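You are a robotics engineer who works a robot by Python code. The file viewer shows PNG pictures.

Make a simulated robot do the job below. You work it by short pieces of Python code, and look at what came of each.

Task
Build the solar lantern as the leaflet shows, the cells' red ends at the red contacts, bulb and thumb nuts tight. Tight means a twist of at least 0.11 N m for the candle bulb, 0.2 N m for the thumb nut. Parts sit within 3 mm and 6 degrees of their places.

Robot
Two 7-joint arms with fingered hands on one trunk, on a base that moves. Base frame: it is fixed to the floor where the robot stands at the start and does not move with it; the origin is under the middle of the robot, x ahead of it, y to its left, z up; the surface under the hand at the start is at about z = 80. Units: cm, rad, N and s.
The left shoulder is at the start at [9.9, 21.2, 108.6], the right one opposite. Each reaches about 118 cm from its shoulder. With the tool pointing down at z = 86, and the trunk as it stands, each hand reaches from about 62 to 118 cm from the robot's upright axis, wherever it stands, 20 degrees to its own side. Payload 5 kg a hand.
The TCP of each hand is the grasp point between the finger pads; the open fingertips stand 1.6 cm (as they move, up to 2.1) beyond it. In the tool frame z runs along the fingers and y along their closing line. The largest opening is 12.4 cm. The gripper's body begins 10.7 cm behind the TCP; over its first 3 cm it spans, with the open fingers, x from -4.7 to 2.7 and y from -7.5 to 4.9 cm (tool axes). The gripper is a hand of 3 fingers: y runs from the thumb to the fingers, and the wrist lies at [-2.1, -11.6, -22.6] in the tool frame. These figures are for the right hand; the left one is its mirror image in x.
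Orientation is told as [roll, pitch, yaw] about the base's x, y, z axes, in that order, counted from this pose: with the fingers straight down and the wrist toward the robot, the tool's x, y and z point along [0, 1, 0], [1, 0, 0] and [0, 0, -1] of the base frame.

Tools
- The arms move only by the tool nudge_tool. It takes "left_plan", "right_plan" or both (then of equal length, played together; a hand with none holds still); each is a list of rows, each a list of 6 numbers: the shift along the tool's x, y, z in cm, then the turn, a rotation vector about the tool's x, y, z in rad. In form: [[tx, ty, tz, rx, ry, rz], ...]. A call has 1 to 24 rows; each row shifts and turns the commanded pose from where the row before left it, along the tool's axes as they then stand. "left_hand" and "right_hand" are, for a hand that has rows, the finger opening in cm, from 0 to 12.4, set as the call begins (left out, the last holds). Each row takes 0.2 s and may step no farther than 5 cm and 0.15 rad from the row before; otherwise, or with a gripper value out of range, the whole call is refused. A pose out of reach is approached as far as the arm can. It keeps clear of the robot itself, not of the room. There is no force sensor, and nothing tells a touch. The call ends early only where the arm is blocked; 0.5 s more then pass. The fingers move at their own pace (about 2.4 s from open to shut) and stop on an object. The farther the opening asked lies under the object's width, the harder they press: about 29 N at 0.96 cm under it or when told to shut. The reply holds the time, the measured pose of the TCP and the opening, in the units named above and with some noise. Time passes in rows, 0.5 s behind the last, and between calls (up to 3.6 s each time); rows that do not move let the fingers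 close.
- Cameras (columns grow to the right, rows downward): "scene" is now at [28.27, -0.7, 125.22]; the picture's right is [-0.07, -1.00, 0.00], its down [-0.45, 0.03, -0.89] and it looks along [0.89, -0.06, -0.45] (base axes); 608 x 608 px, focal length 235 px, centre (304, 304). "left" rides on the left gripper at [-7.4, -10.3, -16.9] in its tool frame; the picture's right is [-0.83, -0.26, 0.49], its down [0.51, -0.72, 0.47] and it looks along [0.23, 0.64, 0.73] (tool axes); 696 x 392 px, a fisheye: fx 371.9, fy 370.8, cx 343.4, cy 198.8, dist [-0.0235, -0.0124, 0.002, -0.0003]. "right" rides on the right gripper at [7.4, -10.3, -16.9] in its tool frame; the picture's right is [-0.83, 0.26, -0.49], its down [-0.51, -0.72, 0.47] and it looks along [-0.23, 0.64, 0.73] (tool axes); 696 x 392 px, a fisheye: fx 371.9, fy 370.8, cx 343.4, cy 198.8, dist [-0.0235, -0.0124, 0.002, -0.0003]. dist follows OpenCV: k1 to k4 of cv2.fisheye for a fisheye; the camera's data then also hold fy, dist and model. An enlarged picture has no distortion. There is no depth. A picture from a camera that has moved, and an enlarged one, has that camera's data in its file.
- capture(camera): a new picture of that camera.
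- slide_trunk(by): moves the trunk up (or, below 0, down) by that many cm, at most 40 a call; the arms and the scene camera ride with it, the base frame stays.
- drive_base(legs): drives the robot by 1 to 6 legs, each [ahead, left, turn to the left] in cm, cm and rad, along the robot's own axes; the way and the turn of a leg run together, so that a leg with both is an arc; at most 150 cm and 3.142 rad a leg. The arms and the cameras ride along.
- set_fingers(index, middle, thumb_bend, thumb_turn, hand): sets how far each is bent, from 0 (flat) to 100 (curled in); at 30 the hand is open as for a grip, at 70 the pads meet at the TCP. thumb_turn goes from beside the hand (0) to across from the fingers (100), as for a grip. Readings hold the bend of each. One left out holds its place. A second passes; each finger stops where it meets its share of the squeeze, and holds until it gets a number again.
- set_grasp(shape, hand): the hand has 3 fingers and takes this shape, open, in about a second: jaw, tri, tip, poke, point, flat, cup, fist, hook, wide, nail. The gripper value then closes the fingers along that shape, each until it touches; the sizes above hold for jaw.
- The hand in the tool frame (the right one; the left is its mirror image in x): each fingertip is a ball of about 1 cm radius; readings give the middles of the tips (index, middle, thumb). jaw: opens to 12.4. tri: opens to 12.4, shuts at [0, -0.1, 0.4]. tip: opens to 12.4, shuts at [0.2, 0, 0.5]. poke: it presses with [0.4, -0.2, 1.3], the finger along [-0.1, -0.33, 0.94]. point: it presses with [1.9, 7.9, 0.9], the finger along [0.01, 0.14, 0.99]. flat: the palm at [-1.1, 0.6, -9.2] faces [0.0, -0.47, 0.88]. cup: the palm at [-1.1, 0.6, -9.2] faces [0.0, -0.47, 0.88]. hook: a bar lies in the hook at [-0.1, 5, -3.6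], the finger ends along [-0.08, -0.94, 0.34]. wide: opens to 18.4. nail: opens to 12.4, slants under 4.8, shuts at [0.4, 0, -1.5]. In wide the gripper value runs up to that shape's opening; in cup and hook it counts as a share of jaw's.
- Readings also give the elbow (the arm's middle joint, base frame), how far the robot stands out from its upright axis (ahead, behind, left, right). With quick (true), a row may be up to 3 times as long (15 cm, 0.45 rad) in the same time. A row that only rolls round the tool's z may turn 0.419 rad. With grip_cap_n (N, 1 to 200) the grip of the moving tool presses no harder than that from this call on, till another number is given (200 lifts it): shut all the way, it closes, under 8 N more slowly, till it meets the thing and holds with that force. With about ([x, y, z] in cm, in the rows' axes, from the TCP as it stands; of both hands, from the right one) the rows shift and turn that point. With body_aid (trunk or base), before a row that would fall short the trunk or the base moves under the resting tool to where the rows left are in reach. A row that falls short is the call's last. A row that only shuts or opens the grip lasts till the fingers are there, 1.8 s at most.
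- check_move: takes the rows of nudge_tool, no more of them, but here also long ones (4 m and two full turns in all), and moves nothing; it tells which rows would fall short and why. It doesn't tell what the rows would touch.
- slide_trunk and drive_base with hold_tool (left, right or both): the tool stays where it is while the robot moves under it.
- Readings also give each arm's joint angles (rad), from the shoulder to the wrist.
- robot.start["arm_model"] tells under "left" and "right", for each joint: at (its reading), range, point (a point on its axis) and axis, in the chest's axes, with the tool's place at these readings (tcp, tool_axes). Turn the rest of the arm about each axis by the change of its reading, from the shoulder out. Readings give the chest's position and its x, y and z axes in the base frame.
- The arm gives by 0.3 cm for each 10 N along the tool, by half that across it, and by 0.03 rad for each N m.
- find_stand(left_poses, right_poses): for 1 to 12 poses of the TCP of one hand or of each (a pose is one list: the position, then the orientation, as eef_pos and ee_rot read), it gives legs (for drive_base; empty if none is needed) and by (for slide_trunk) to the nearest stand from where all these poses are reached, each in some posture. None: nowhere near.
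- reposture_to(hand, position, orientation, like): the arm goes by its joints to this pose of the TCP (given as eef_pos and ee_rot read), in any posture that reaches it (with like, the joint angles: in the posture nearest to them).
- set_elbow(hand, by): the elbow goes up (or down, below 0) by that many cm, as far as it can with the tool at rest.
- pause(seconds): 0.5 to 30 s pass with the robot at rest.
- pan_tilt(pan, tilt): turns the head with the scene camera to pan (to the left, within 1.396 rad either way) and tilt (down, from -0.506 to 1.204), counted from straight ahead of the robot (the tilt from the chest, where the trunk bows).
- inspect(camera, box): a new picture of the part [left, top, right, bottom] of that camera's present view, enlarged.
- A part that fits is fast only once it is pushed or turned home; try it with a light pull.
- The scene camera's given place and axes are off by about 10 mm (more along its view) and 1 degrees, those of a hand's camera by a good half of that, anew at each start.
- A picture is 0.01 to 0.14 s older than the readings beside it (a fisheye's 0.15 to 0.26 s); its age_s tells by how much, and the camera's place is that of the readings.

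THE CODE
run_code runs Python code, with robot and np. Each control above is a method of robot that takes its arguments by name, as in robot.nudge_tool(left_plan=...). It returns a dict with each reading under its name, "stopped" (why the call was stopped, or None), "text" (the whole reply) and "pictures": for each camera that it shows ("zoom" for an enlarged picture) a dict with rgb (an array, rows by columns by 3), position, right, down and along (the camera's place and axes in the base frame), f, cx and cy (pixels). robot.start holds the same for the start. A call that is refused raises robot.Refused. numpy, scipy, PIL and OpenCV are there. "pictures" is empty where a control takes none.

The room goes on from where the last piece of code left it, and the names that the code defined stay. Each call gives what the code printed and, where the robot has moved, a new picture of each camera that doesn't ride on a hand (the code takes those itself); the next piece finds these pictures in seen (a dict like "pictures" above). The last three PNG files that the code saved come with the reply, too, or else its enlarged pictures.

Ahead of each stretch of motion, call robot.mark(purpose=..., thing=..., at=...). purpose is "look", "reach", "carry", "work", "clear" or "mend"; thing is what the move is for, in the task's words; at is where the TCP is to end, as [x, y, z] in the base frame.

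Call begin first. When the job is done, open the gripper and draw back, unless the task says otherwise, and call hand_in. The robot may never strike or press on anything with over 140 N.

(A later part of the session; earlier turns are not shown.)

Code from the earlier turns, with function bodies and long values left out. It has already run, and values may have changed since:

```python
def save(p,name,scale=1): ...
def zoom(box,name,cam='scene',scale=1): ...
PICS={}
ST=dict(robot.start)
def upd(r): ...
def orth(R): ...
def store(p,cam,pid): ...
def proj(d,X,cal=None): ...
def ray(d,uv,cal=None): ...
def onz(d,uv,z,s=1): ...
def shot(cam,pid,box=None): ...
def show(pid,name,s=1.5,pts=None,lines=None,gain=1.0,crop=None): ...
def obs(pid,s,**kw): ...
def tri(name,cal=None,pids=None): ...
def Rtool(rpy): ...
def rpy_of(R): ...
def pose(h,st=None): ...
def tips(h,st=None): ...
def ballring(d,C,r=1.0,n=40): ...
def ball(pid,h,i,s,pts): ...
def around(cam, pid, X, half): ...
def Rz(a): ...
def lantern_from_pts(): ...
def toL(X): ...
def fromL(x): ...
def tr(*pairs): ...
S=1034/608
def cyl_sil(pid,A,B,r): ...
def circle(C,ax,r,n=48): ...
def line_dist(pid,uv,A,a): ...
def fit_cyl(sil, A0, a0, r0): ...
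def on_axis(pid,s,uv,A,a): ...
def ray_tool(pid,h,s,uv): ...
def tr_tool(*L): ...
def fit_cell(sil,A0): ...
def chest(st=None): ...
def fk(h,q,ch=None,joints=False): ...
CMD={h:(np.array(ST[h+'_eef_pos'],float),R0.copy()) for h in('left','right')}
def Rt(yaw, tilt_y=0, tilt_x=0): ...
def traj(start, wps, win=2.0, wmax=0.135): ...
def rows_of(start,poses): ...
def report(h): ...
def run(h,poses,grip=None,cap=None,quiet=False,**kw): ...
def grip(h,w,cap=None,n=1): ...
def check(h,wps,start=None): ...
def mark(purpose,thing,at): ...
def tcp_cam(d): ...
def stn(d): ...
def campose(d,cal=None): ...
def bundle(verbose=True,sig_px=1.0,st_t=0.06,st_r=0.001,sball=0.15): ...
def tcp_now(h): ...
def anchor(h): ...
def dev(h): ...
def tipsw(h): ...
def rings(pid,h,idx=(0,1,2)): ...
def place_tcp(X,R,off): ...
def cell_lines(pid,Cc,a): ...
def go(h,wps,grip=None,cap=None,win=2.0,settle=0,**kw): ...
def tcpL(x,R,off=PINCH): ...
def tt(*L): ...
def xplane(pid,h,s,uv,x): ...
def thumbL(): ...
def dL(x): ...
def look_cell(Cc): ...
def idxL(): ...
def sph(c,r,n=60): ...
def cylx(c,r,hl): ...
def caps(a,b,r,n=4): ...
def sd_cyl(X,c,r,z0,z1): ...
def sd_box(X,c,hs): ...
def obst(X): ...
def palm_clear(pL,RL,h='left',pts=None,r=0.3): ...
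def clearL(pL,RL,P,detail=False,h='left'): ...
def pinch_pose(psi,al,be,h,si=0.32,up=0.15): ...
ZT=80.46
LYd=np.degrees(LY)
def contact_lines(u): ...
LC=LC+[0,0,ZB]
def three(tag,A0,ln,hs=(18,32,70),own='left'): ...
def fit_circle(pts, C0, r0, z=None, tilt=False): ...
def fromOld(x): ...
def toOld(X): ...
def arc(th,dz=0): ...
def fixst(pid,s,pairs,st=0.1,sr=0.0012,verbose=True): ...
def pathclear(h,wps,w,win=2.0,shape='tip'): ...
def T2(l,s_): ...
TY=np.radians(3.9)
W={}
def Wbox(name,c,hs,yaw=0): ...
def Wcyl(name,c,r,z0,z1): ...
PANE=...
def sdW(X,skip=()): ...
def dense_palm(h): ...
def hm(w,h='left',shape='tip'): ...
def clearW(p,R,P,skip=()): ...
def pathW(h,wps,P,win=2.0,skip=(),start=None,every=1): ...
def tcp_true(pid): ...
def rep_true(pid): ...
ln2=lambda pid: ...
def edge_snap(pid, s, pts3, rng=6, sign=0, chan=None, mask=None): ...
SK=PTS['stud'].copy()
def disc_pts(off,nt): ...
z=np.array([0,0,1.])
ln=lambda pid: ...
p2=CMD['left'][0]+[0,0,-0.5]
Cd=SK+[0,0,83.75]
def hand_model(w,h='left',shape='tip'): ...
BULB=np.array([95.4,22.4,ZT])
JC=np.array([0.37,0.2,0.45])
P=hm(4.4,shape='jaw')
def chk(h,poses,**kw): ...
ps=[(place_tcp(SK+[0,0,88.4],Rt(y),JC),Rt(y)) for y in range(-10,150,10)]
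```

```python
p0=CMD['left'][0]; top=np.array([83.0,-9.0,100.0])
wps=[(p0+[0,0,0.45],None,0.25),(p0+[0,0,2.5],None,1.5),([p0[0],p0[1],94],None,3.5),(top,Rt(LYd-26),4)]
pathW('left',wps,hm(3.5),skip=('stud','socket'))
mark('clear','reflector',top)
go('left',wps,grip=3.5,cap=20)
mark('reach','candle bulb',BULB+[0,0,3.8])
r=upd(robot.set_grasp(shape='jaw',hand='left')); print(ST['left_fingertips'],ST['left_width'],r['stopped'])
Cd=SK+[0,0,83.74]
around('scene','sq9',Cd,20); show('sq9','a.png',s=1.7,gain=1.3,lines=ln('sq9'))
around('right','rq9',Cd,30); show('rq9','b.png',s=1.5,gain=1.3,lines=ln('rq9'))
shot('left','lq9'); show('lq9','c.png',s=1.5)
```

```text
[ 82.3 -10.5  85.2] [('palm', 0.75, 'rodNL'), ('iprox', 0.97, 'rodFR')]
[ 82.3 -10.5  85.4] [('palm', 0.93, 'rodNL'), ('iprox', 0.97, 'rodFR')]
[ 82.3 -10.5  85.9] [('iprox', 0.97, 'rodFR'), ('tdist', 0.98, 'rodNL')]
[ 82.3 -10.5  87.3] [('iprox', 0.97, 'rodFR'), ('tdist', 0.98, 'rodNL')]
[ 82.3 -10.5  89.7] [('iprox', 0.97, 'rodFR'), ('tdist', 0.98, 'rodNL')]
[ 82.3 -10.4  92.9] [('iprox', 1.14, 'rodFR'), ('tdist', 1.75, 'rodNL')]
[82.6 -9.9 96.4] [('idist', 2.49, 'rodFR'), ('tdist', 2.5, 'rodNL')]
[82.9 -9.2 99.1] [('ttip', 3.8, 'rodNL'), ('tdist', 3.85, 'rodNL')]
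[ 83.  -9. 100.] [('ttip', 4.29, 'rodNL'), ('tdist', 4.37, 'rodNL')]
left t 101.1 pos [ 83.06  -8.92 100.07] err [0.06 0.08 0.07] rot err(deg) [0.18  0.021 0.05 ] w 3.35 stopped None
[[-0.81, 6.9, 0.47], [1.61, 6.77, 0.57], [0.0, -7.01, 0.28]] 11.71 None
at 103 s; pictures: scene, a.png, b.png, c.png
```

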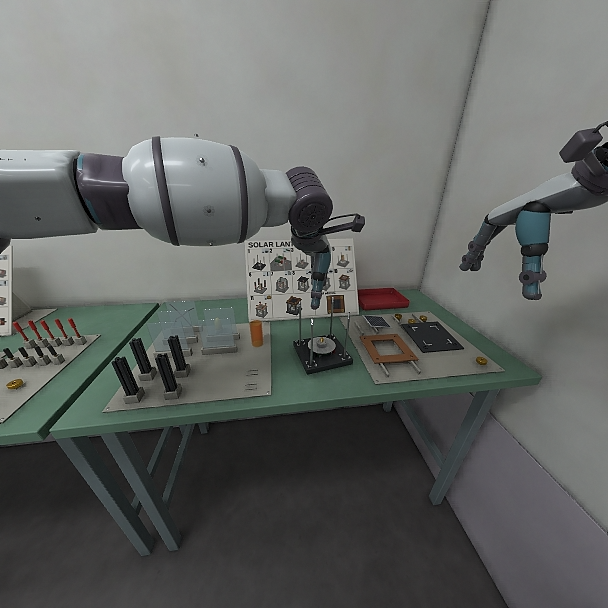

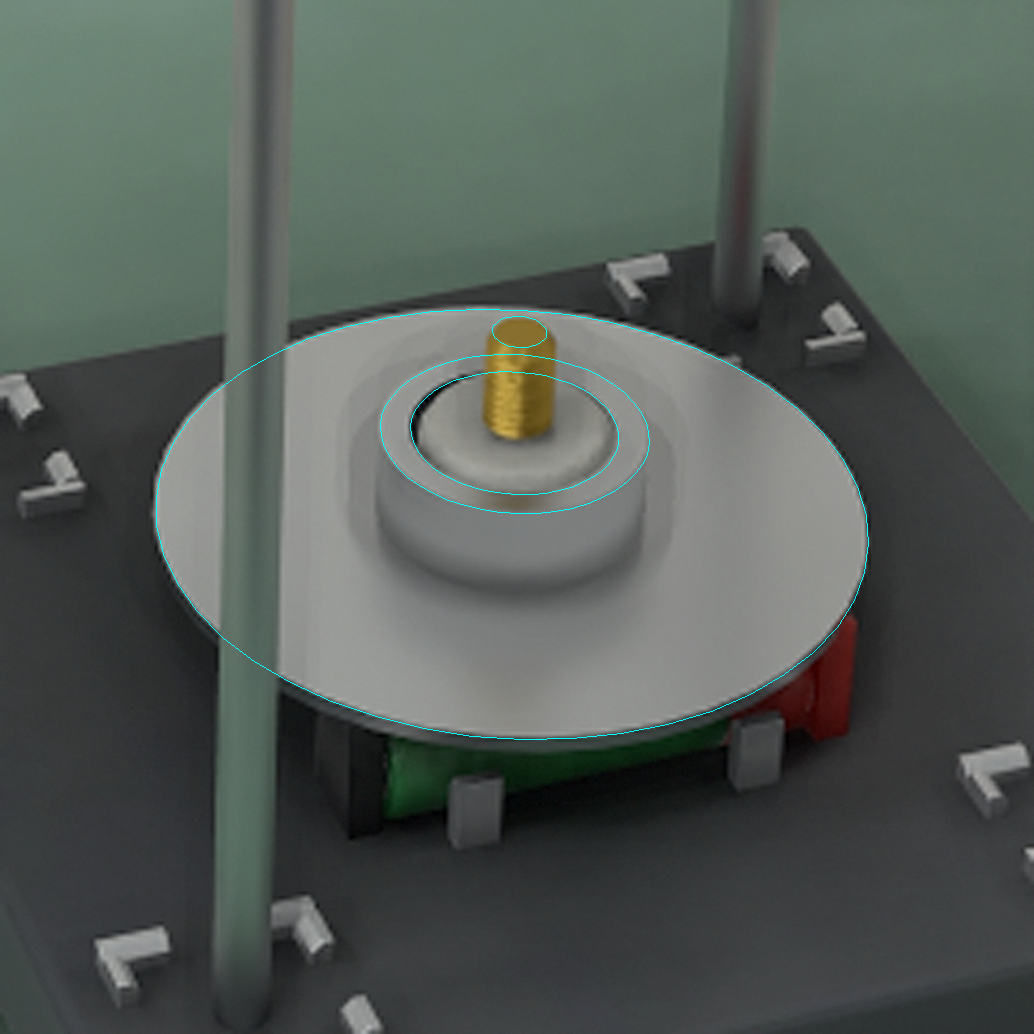

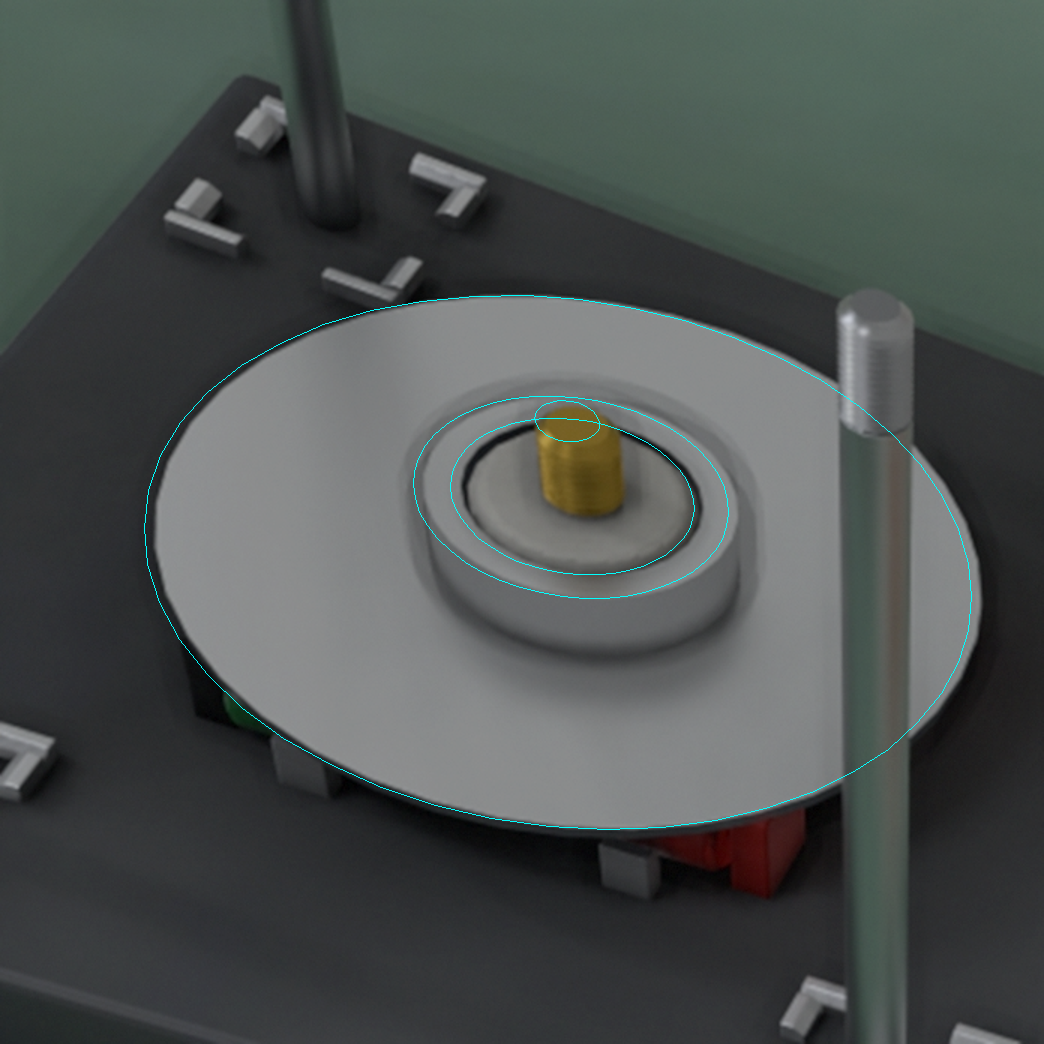

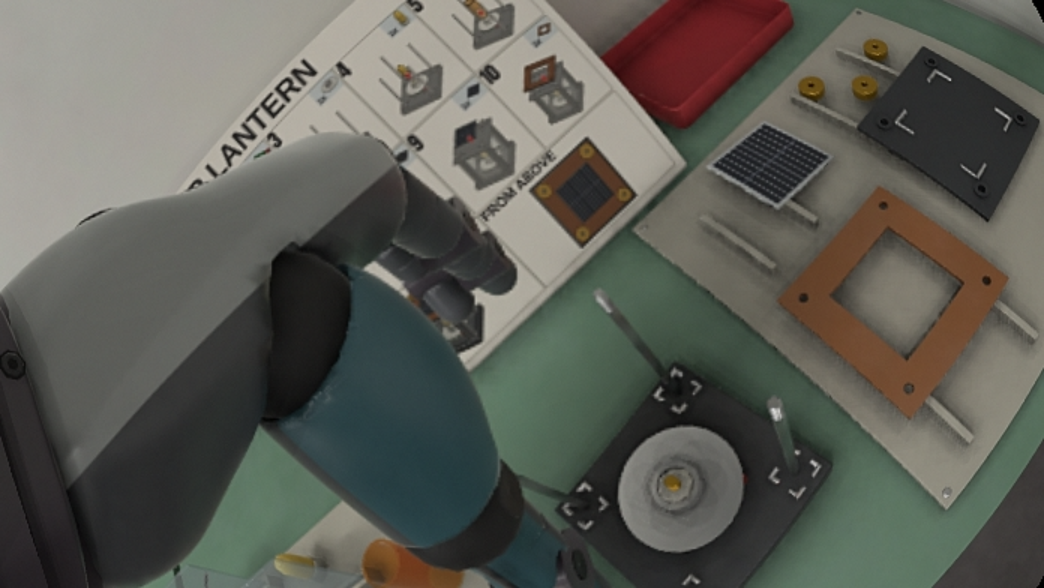

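```python
around('left','lw1',[97,-31,81.5],48); show('lw1','a.png')
around('left','lw2',[88,-47,82],70); 
around('left','lw3',[99,-46,81.5],40)
around('left','lw4',[82.4,-30.4,82],90)
around('left','lw5',LC+[0,0,5],120)
shot('left','lw6',[235,0,335,100]); show('lw6','b.png')
around('scene','sw1',[97,-31,81.5],22); show('sw1','c.png',s=1.7,gain=1.2)
around('scene','sw3',[99,-46,81.5],24); around('scene','sw2',[88,-47,82],36)
around('right','rw1',[97,-31,81.5],40);around('right','rw3',[99,-46,81.5],40)
```

```text
at 103 s; pictures: a.png, b.png, c.png
```

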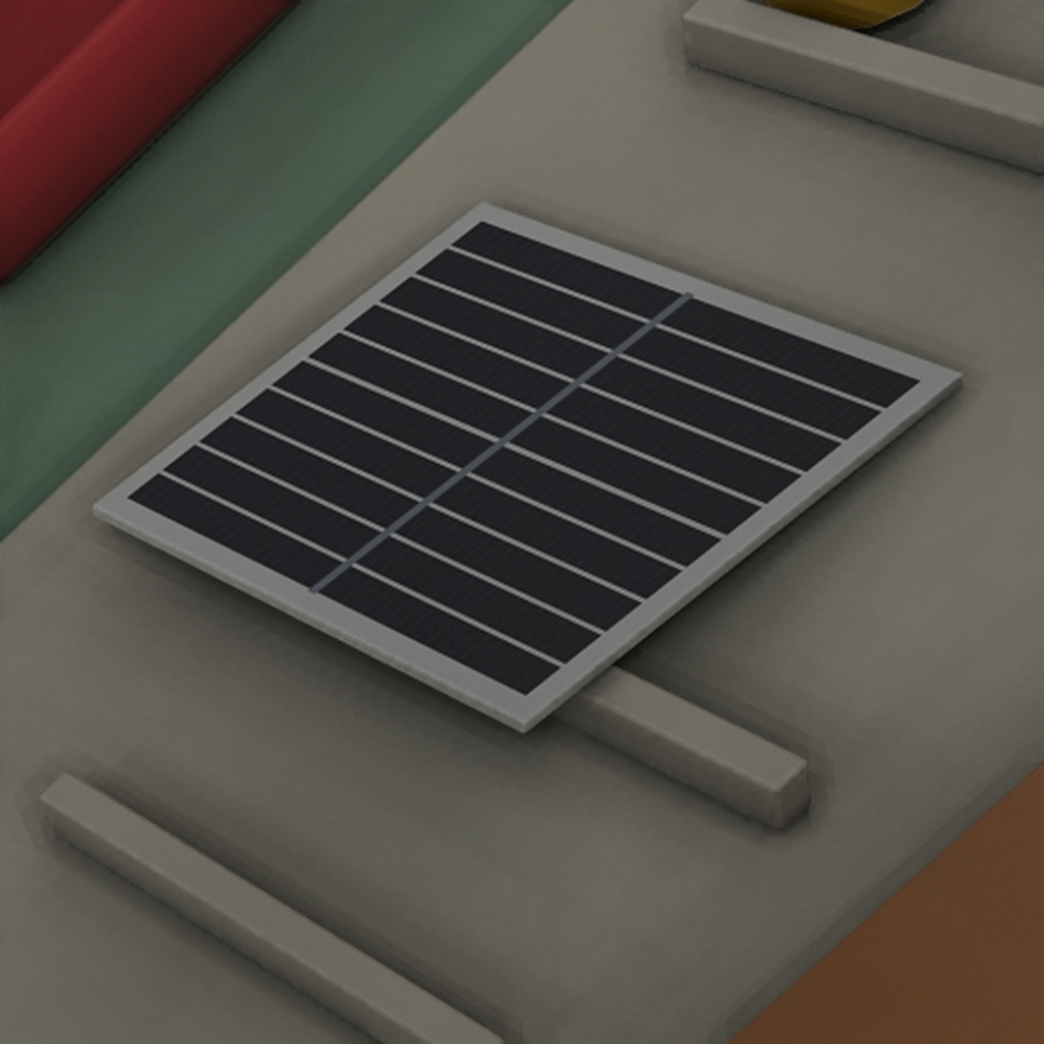

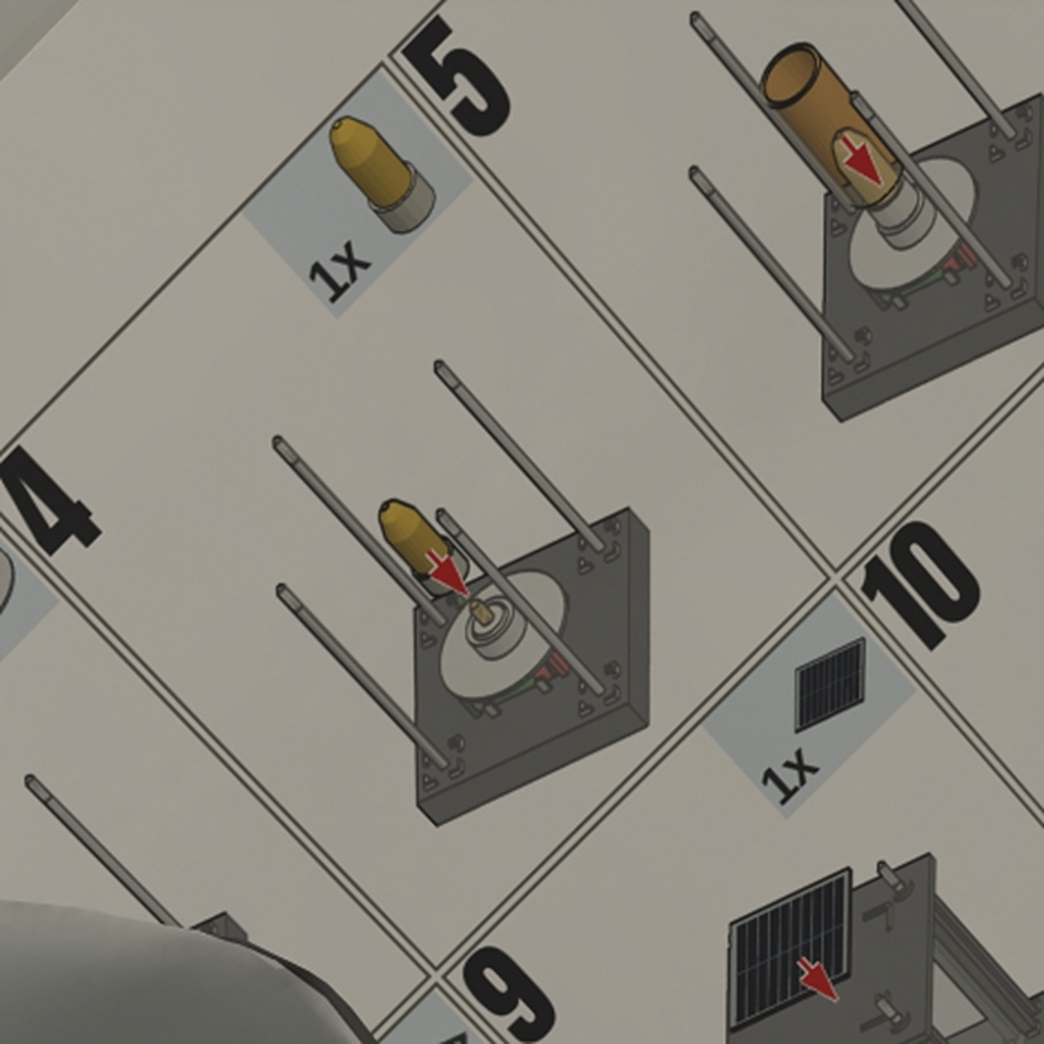

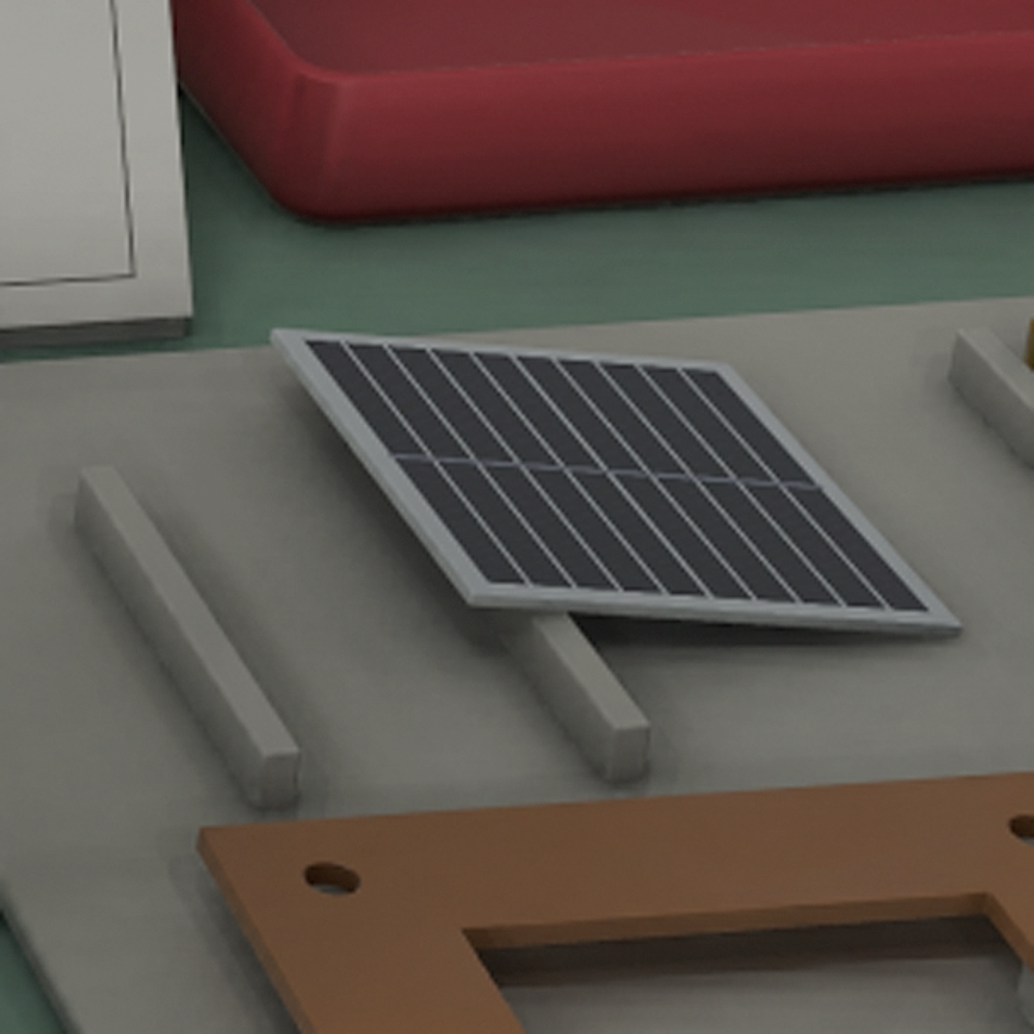

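```python
A,a_,r,res=fit_cyl([('l0bulb',1.5,[(332,706),(392,798),(452,626),(505,713)]),('s0bulb',S,[(284,565),(302,680),(416,535),(441,655)]),('r0bulb',1.5,[(345,288),(380,362),(455,312),(484,385)])],[95.4,22.4,83.3],[0,0,1],1.15); print(A,a_,r,res)
BULB=np.array([A[0],A[1],ZT])
def bulb_lines(pid,B,n=z): return cyl_sil(pid,B+1.5*n,B+4.3*n,1.15)+cyl_sil(pid,B,B+1.5*n,1.35)+[circle(B+1.5*n,n,1.35),circle(B,n,1.35),circle(B+4.3*n,n,1.15),circle(B+5.55*n,n,0.25)]
around('scene','sb1',BULB+[0,0,3],16); show('sb1','a.png',s=1.7,lines=bulb_lines('sb1',BULB),gain=1.2)
show('r0bulb','b.png',lines=bulb_lines('r0bulb',BULB),gain=1.2)
show('l0bulb','c.png',lines=bulb_lines('l0bulb',BULB),gain=1.2)
```

```text
[95.871 22.59  83.3  ] [-0.04  -0.021  0.999] 1.0768863210759385 [-0.005  0.007  0.011  0.008 -0.006  0.048 -0.027  0.047 -0.011 -0.035 -0.009 -0.028]
at 103 s; pictures: a.png, b.png, c.png
```

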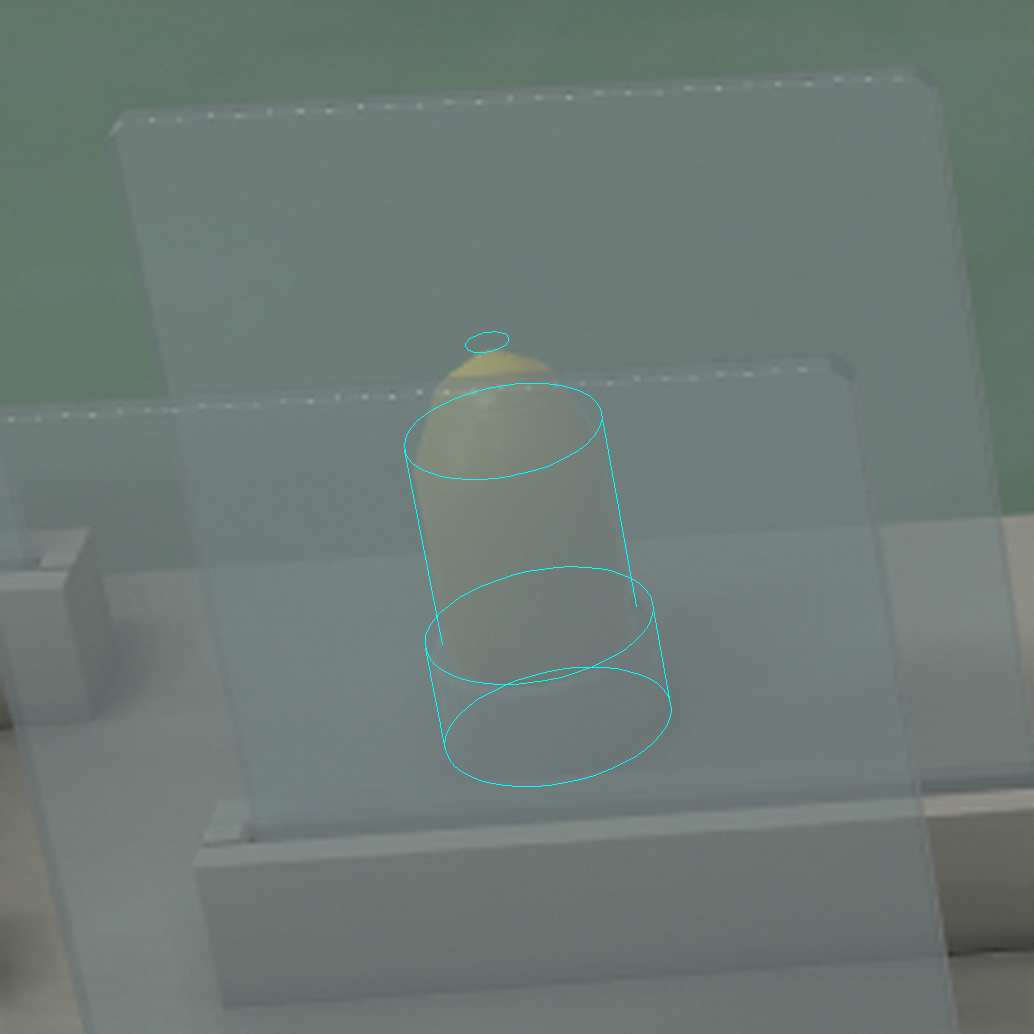

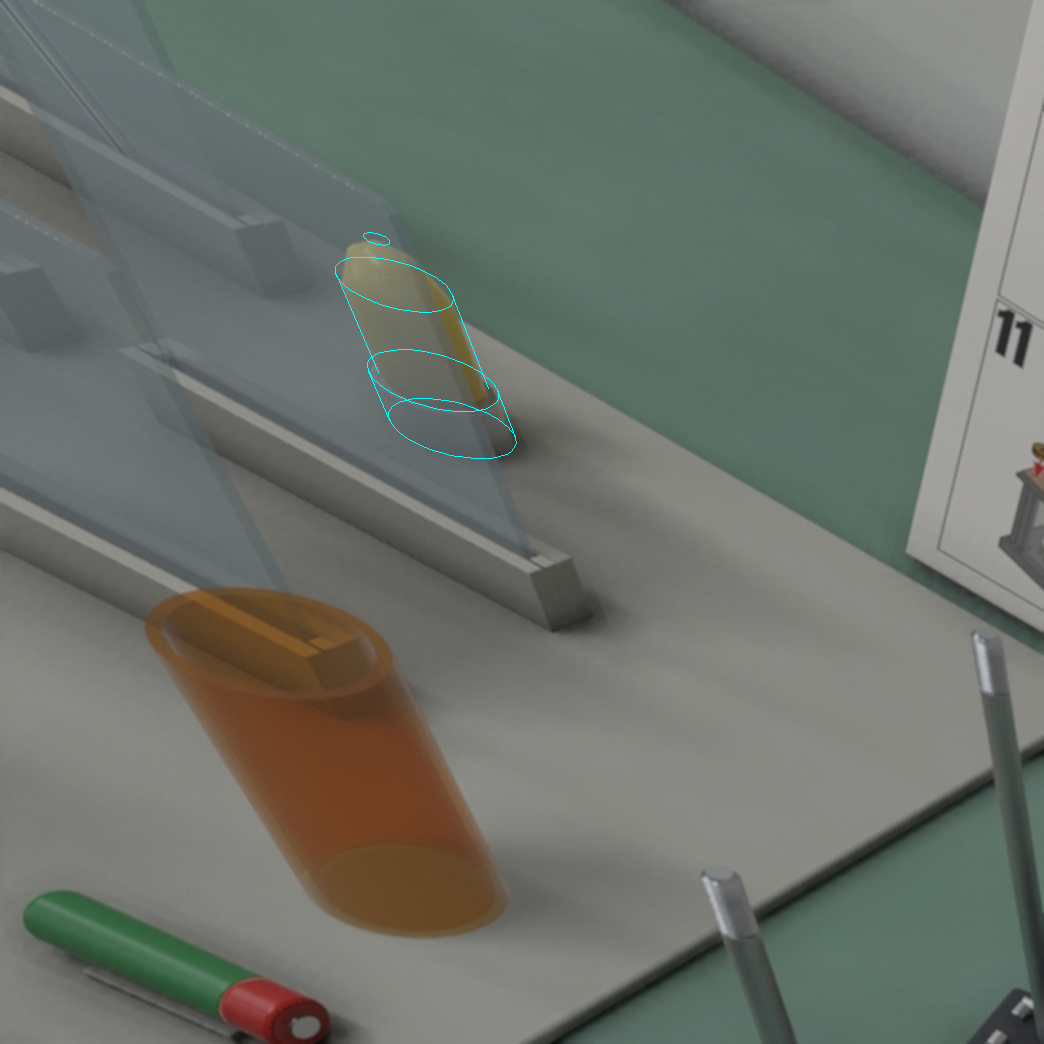

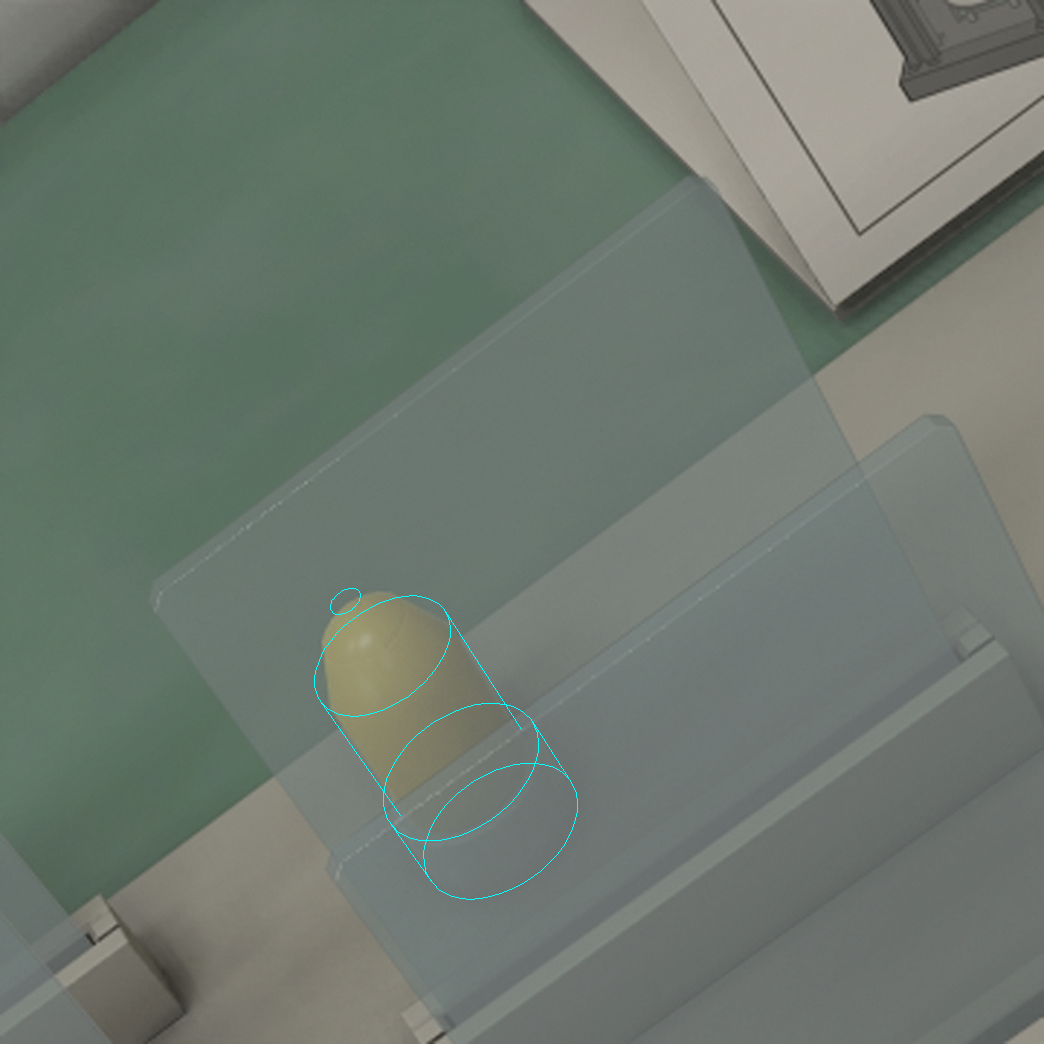

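```python
Wcyl('bulb',BULB,1.3,ZT,85.8); Wcyl('refl',SK,4.0,83.5,83.8); Wcyl('collar',SK,1.5,83.5,84.9)
Rb=Rt(-79); pb=place_tcp(BULB+[0,0,2.9],Rb,JC)
d={}
for dz in np.arange(0,11,1.):
    for k,v in clearW(pb+[0,0,dz],Rb,hm(4.2,shape='jaw'),skip=('bulb',)).items():
        if k not in d or v[0]<d[k][0]: d[k]=v
print(d)
wps=[([87,8,100.5],Rt(-45),4.5),([95,21.5,98.5],Rb,4.5),(pb+[0,0,10.5],None,2.5)]
ps=pathW('left',wps,hm(8,shape='jaw')); check('left',wps)
```

```text
{'itip': (2.54, 'holdR2'), 'idist': (2.67, 'holdR2'), 'iprox': (2.24, 'paneR2'), 'ttip': (2.34, 'holdL3'), 'tdist': (0.6, 'paneL3'), 'tbase': (1.41, 'paneL3'), 'mid': (4.88, 'paneR2'), 'palm': (1.87, 'paneR2'), 'cam': (7.26, 'paneL1'), 'wrist': (8.64, 'paneL3')}
[ 83.2  -8.1 100. ] [('ttip', 2.81, 'rodNL'), ('tdist', 2.88, 'rodNL')]
[ 83.9  -5.2 100.1] [('mid', 3.71, 'rodFL'), ('itip', 4.15, 'rodFL')]
[ 84.8  -1.5 100.2] [('itip', 3.53, 'rodFL'), ('idist', 3.61, 'rodFL')]
[ 85.6   2.3 100.3] [('itip', 4.85, 'rodFL'), ('idist', 4.94, 'rodFL')]
[ 86.6   6.  100.4] [('itip', 7.31, 'rodFL'), ('idist', 7.42, 'rodFL')]
[ 87.9   9.3 100.3] [('palm', 6.31, 'leaflet'), ('mid', 7.03, 'leaflet')]
[89.5 12.3 99.9] [('palm', 4.58, 'leaflet'), ('mid', 5.64, 'leaflet')]
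[91.3 15.2 99.4] [('palm', 2.92, 'leaflet'), ('mid', 4.28, 'leaflet')]
[93.  18.1 99. ] [('palm', 2.32, 'leaflet'), ('mid', 3.0, 'leaflet')]
[94.5 20.6 98.2] [('mid', 2.79, 'leaflet'), ('palm', 3.65, 'leaflet')]
[95.2 22.  96.6] [('mid', 3.48, 'leaflet'), ('ttip', 4.42, 'paneL3')]
[95.4 22.6 94.9] [('ttip', 2.9, 'paneL3'), ('tdist', 2.98, 'paneL3')]
[95.5 22.7 94.3] [('ttip', 2.46, 'paneL3'), ('tdist', 2.55, 'paneL3')]
13 every row is in reach
left fingertips at the last pose, as now bent (base frame): [[95.9, 15.5, 94.0], [98.4, 15.9, 93.9], [94.1, 29.8, 94.2]]
at 103 s; pictures: scene
```

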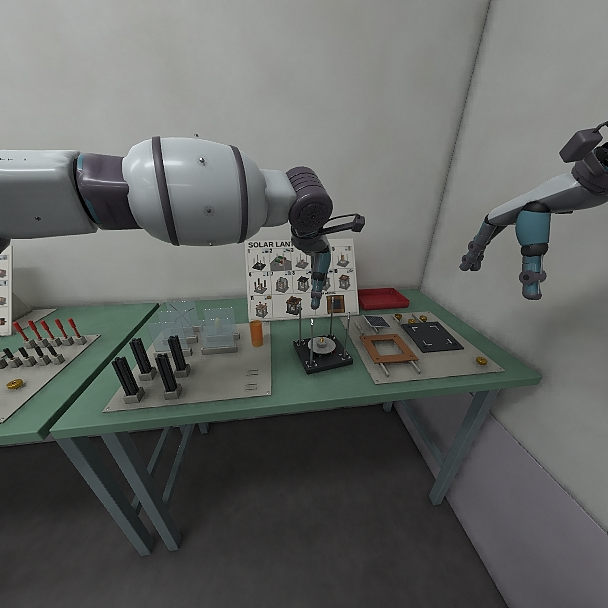

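```python
Rb=Rt(-74); pb=place_tcp(BULB+[0,0,2.9],Rb,JC)
wps=[([86,9,100.5],Rt(-45),4.5),([94.5,22,98.5],Rb,4.5),(pb+[0,0,10.5],None,2.5)]
mark('reach','candle bulb',pb)
go('left',wps,grip=4.2,cap=20,settle=2)
dev('left'); print(ST['left_fingertips'],ST['left_elbow'])
def box_lines(c,hs,yaw):
    R=Rz(yaw); c=np.array(c,float); P=lambda a,b,d:c+R@(np.array([a,b,d])*hs)
    return [[P(-1,-1,d),P(1,-1,d),P(1,1,d),P(-1,1,d),P(-1,-1,d)] for d in(-1,1)]+[[P(a,b,-1),P(a,b,1)] for a in(-1,1) for b in(-1,1)]
def Wlines(*names): return sum([box_lines(*W[n][1:]) for n in names],[])
around('left','lb2',BULB+[0,0,5],150); show('lb2','a.png',lines=bulb_lines('lb2',BULB)+Wlines('paneR2','paneL2','paneL3'),gain=1.2)
around('left','lb3',BULB+[0,0,3],55); show('lb3','b.png',lines=bulb_lines('lb3',BULB),gain=1.2)
shot('left','lb4'); show('lb4','c.png')
```

```text
left t 105.7 pos [95.4  22.69 94.39] err [-0.06  0.01  0.08] rot err(deg) [-0.22  -0.064  0.203] w 4.05 stopped None
  dev left [95.327 22.588 94.386] off [-0.133 -0.093  0.076] [-0.24   0.037  0.158]
[[-0.87, 3.1, 0.51], [1.63, 3.11, 0.52], [-0.01, -3.25, 0.41]] [51.56, 44.94, 110.98]
at 106 s; pictures: scene, a.png, b.png, c.png
```

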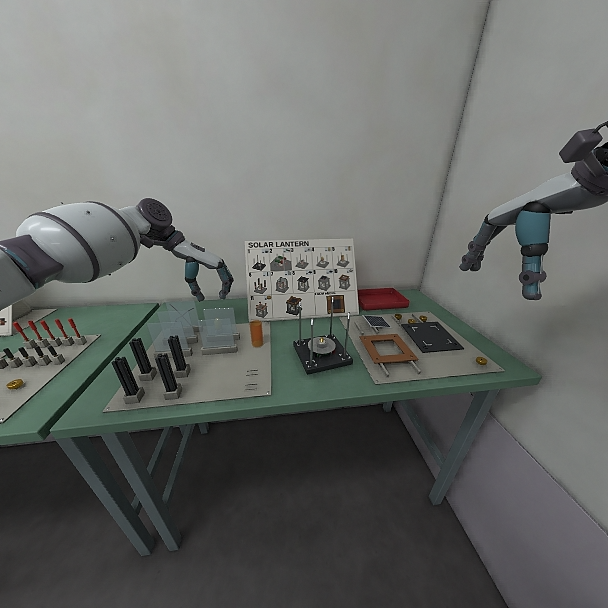

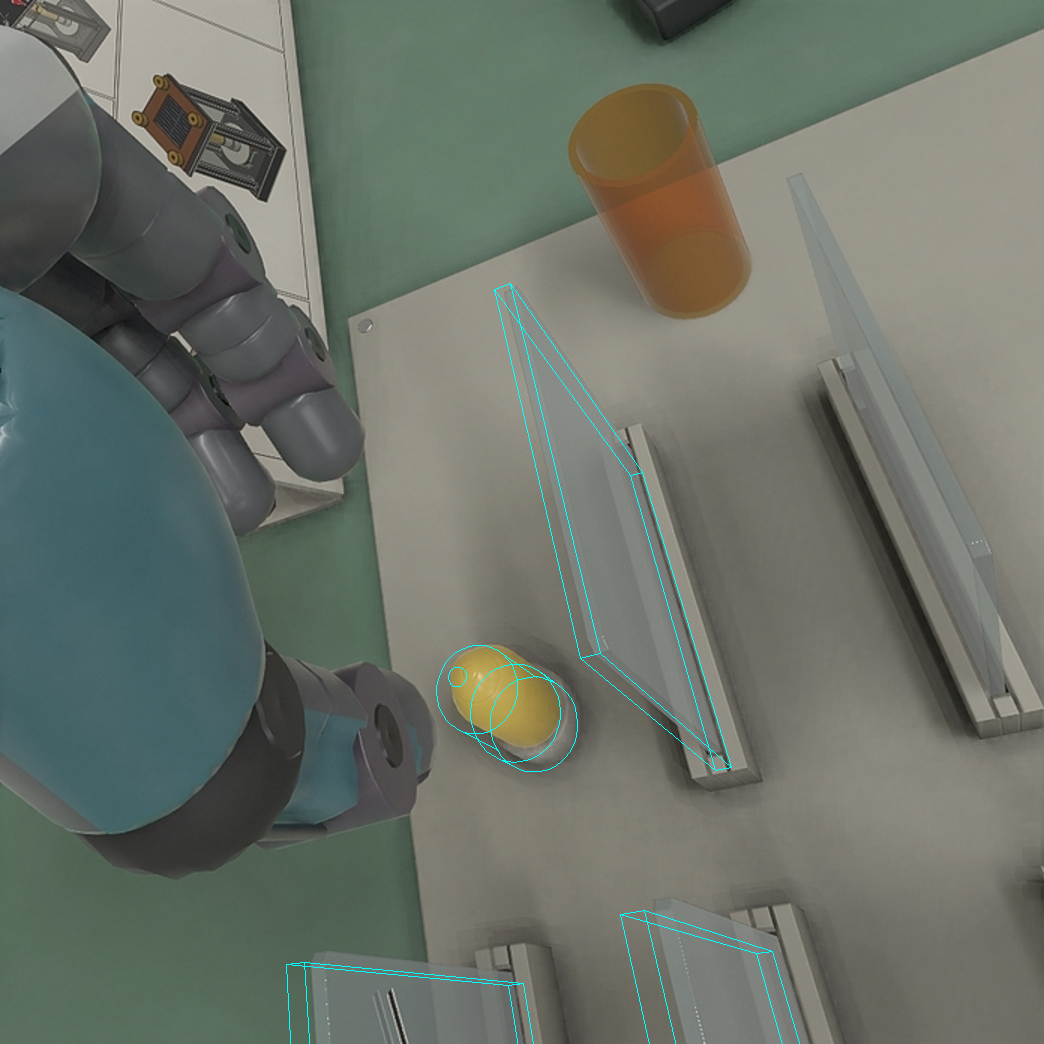

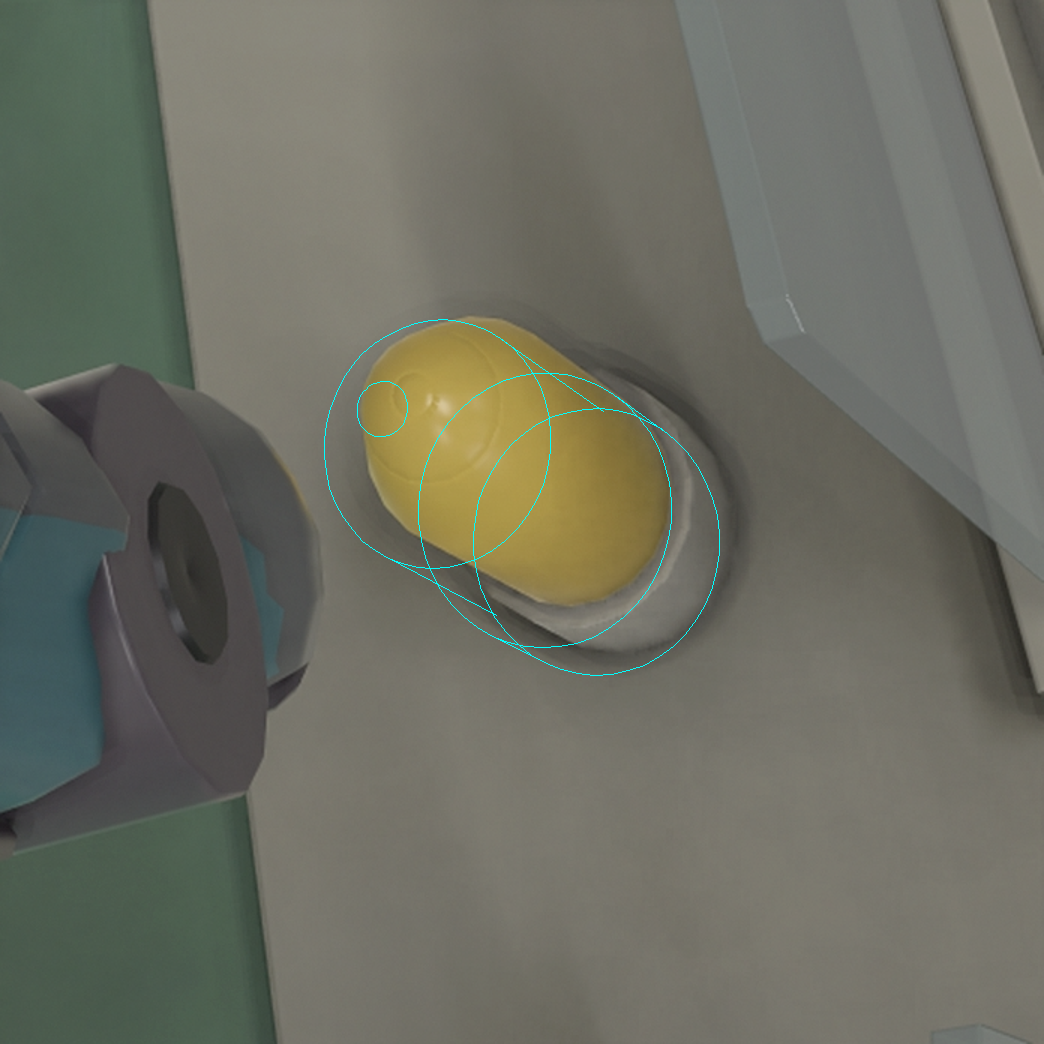

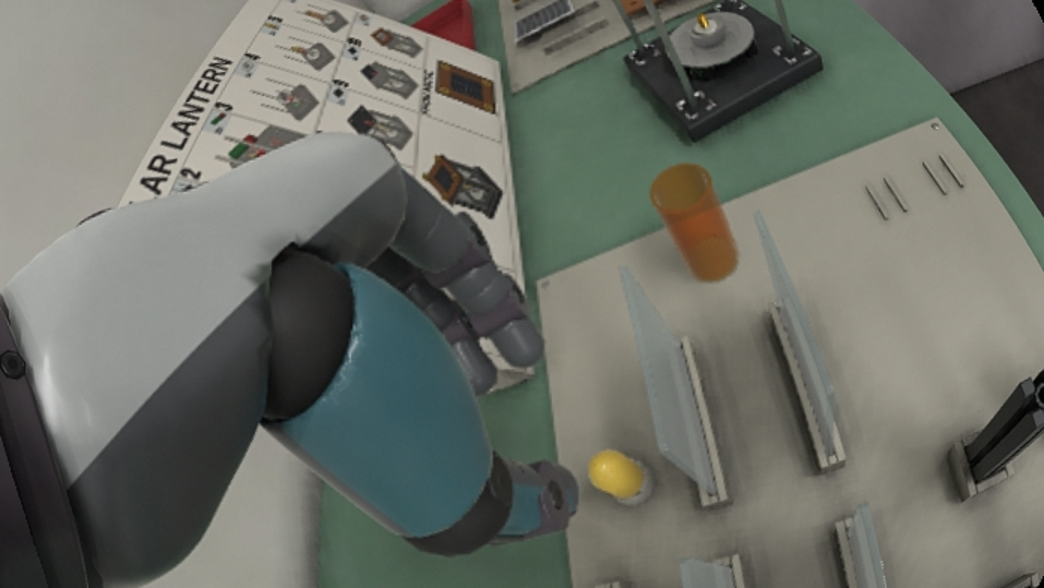

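```python
def to_cmd(pid,X):
    # a point measured in this hand picture, expressed in the commanded frame
    h=PICS[pid]['cam']; p,R=tcp_true(pid); return CMD[h][0]+CMD[h][1]@(R.T@(np.array(X)-p))
Cb,rb,_,e=fit_circle([('lb3',1.5,[(716,470),(721,520),(706,583),(660,638),(615,651)])],BULB,1.3,z=ZT); print(Cb,rb,e)
print(onz('lb3',(418,400),ZT+5.3,1.5))
A,a_,r,res=fit_cyl([('lb3',1.5,[(420,535),(530,596),(525,330),(600,378)]),('s0bulb',S,[(284,565),(302,680),(416,535),(441,655)]),('r0bulb',1.5,[(345,288),(380,362),(455,312),(484,385)])],[95.4,22.4,83.3],[0,0,1],1.15); print(A,a_,r,res)
print('L3 corner',onz('lb2',(322,953),91.75,1.5),'L2',onz('lb2',(666,899),91.75,1.5),'R2',onz('lb2',(595,648),91.75,1.5),onz('lb2',(505,287),91.8,1.5),'R1',onz('lb2',(981,552),91.75,1.5),onz('lb2',(795,177),91.8,1.5))
print(to_cmd('lb3',A),to_cmd('lb3',onz('lb3',(418,400),ZT+5.3,1.5)),to_cmd('lb3',Cb))
```

```text
[95.855 22.325 80.46 ] 1.4042846528548305 0.015018831464235487
[95.617 22.482 85.76 ]
[95.683 22.445 83.3  ] [-0.003  0.005  1.   ] 1.0795887086627005 [-0.037 -0.025  0.037  0.087  0.05   0.131 -0.092 -0.051 -0.067 -0.124  0.039  0.051]
L3 corner [96.793 28.969 91.75 ] L2 [90.3   28.506 91.75 ] R2 [90.753 24.28  91.75 ] [91.402 15.525 91.8  ] R1 [84.185 23.847 91.75 ] [84.806 15.225 91.8  ]
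[95.823 22.583 83.223] [95.755 22.61  85.683] [95.997 22.474 80.383]
at 106 s; pictures: none, as the robot has not moved
```

```python
for k in('L1','L2','L3'): PANE[k]=PANE[k]+[-0.38,-0.07,0]
for k,c in PANE.items(): Wbox('pane'+k,[c[0],c[1],86.2],[0.2,4.45,5.7],TY); Wbox('hold'+k,[c[0],c[1],81.3],[0.75,5,0.9],TY)
BULB=np.array([95.78,22.58,ZT])
def worst(p,R,P,dzs,skip=()):
    d={}
    for dz in dzs:
        for k,v in clearW(p+[0,0,dz],R,P,skip).items():
            if k not in d or v[0]<d[k][0]: d[k]=v
    return sorted(d.items(),key=lambda kv:kv[1][0])[:3]
for yaw in(-76,-74,-72,-70,-68,-66):
    R=Rt(yaw); print(yaw,worst(place_tcp(BULB+[0,0,2.9],R,JC),R,hm(4.1,shape='jaw'),np.arange(0,11,0.7),('bulb',)))
```

```text
-76 [('tdist', (0.62, 'paneL3')), ('tbase', (1.38, 'paneL3')), ('palm', (1.78, 'paneR2'))]
-74 [('tdist', (0.84, 'paneL3')), ('tbase', (1.36, 'paneR2')), ('palm', (1.77, 'paneR2'))]
-72 [('tdist', (1.04, 'paneL3')), ('tbase', (1.23, 'paneR2')), ('palm', (1.77, 'paneR2'))]
-70 [('tbase', (1.11, 'paneR2')), ('tdist', (1.24, 'paneL3')), ('palm', (1.77, 'paneR2'))]
-68 [('tbase', (1.0, 'paneR2')), ('tdist', (1.36, 'paneL2')), ('palm', (1.77, 'paneR2'))]
-66 [('tbase', (0.89, 'paneR2')), ('tdist', (1.4, 'paneL2')), ('ttip', (1.77, 'holdR2'))]
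at 106 s; pictures: none, as the robot has not moved
```

```python
Rb=Rt(-71); pb=place_tcp(BULB+[0,0,2.9],Rb,JC)
mark('reach','candle bulb',pb)
go('left',[(pb+[0,0,8.5],Rb,1.6),(pb+[0,0,1.5],None,2.2),(pb,None,1.0)],settle=2)
dev('left')
def bulb_lines(pid,B,n=z): return cyl_sil(pid,B+1.5*n,B+3.9*n,1.08)+cyl_sil(pid,B,B+1.45*n,1.3)+[circle(B+1.45*n,n,1.3),circle(B,n,1.3),circle(B+3.9*n,n,1.08),circle(B+5.3*n,n,0.25)]
three('b5',BULB+[0,0,3],lambda pid:bulb_lines(pid,BULB)+rings(pid,'left'),hs=(18,26,90))
```

```text
left t 107.8 pos [95.42 22.61 83.9 ] err [ 0.055 -0.039  0.09 ] rot err(deg) [-0.019  0.054 -0.104] w 4.05 stopped None
  dev left [95.516 22.487 83.938] off [ 0.151 -0.162  0.128] [-0.153  0.008 -0.115]
at 108 s; pictures: scene, a.png, b.png, c.png
```

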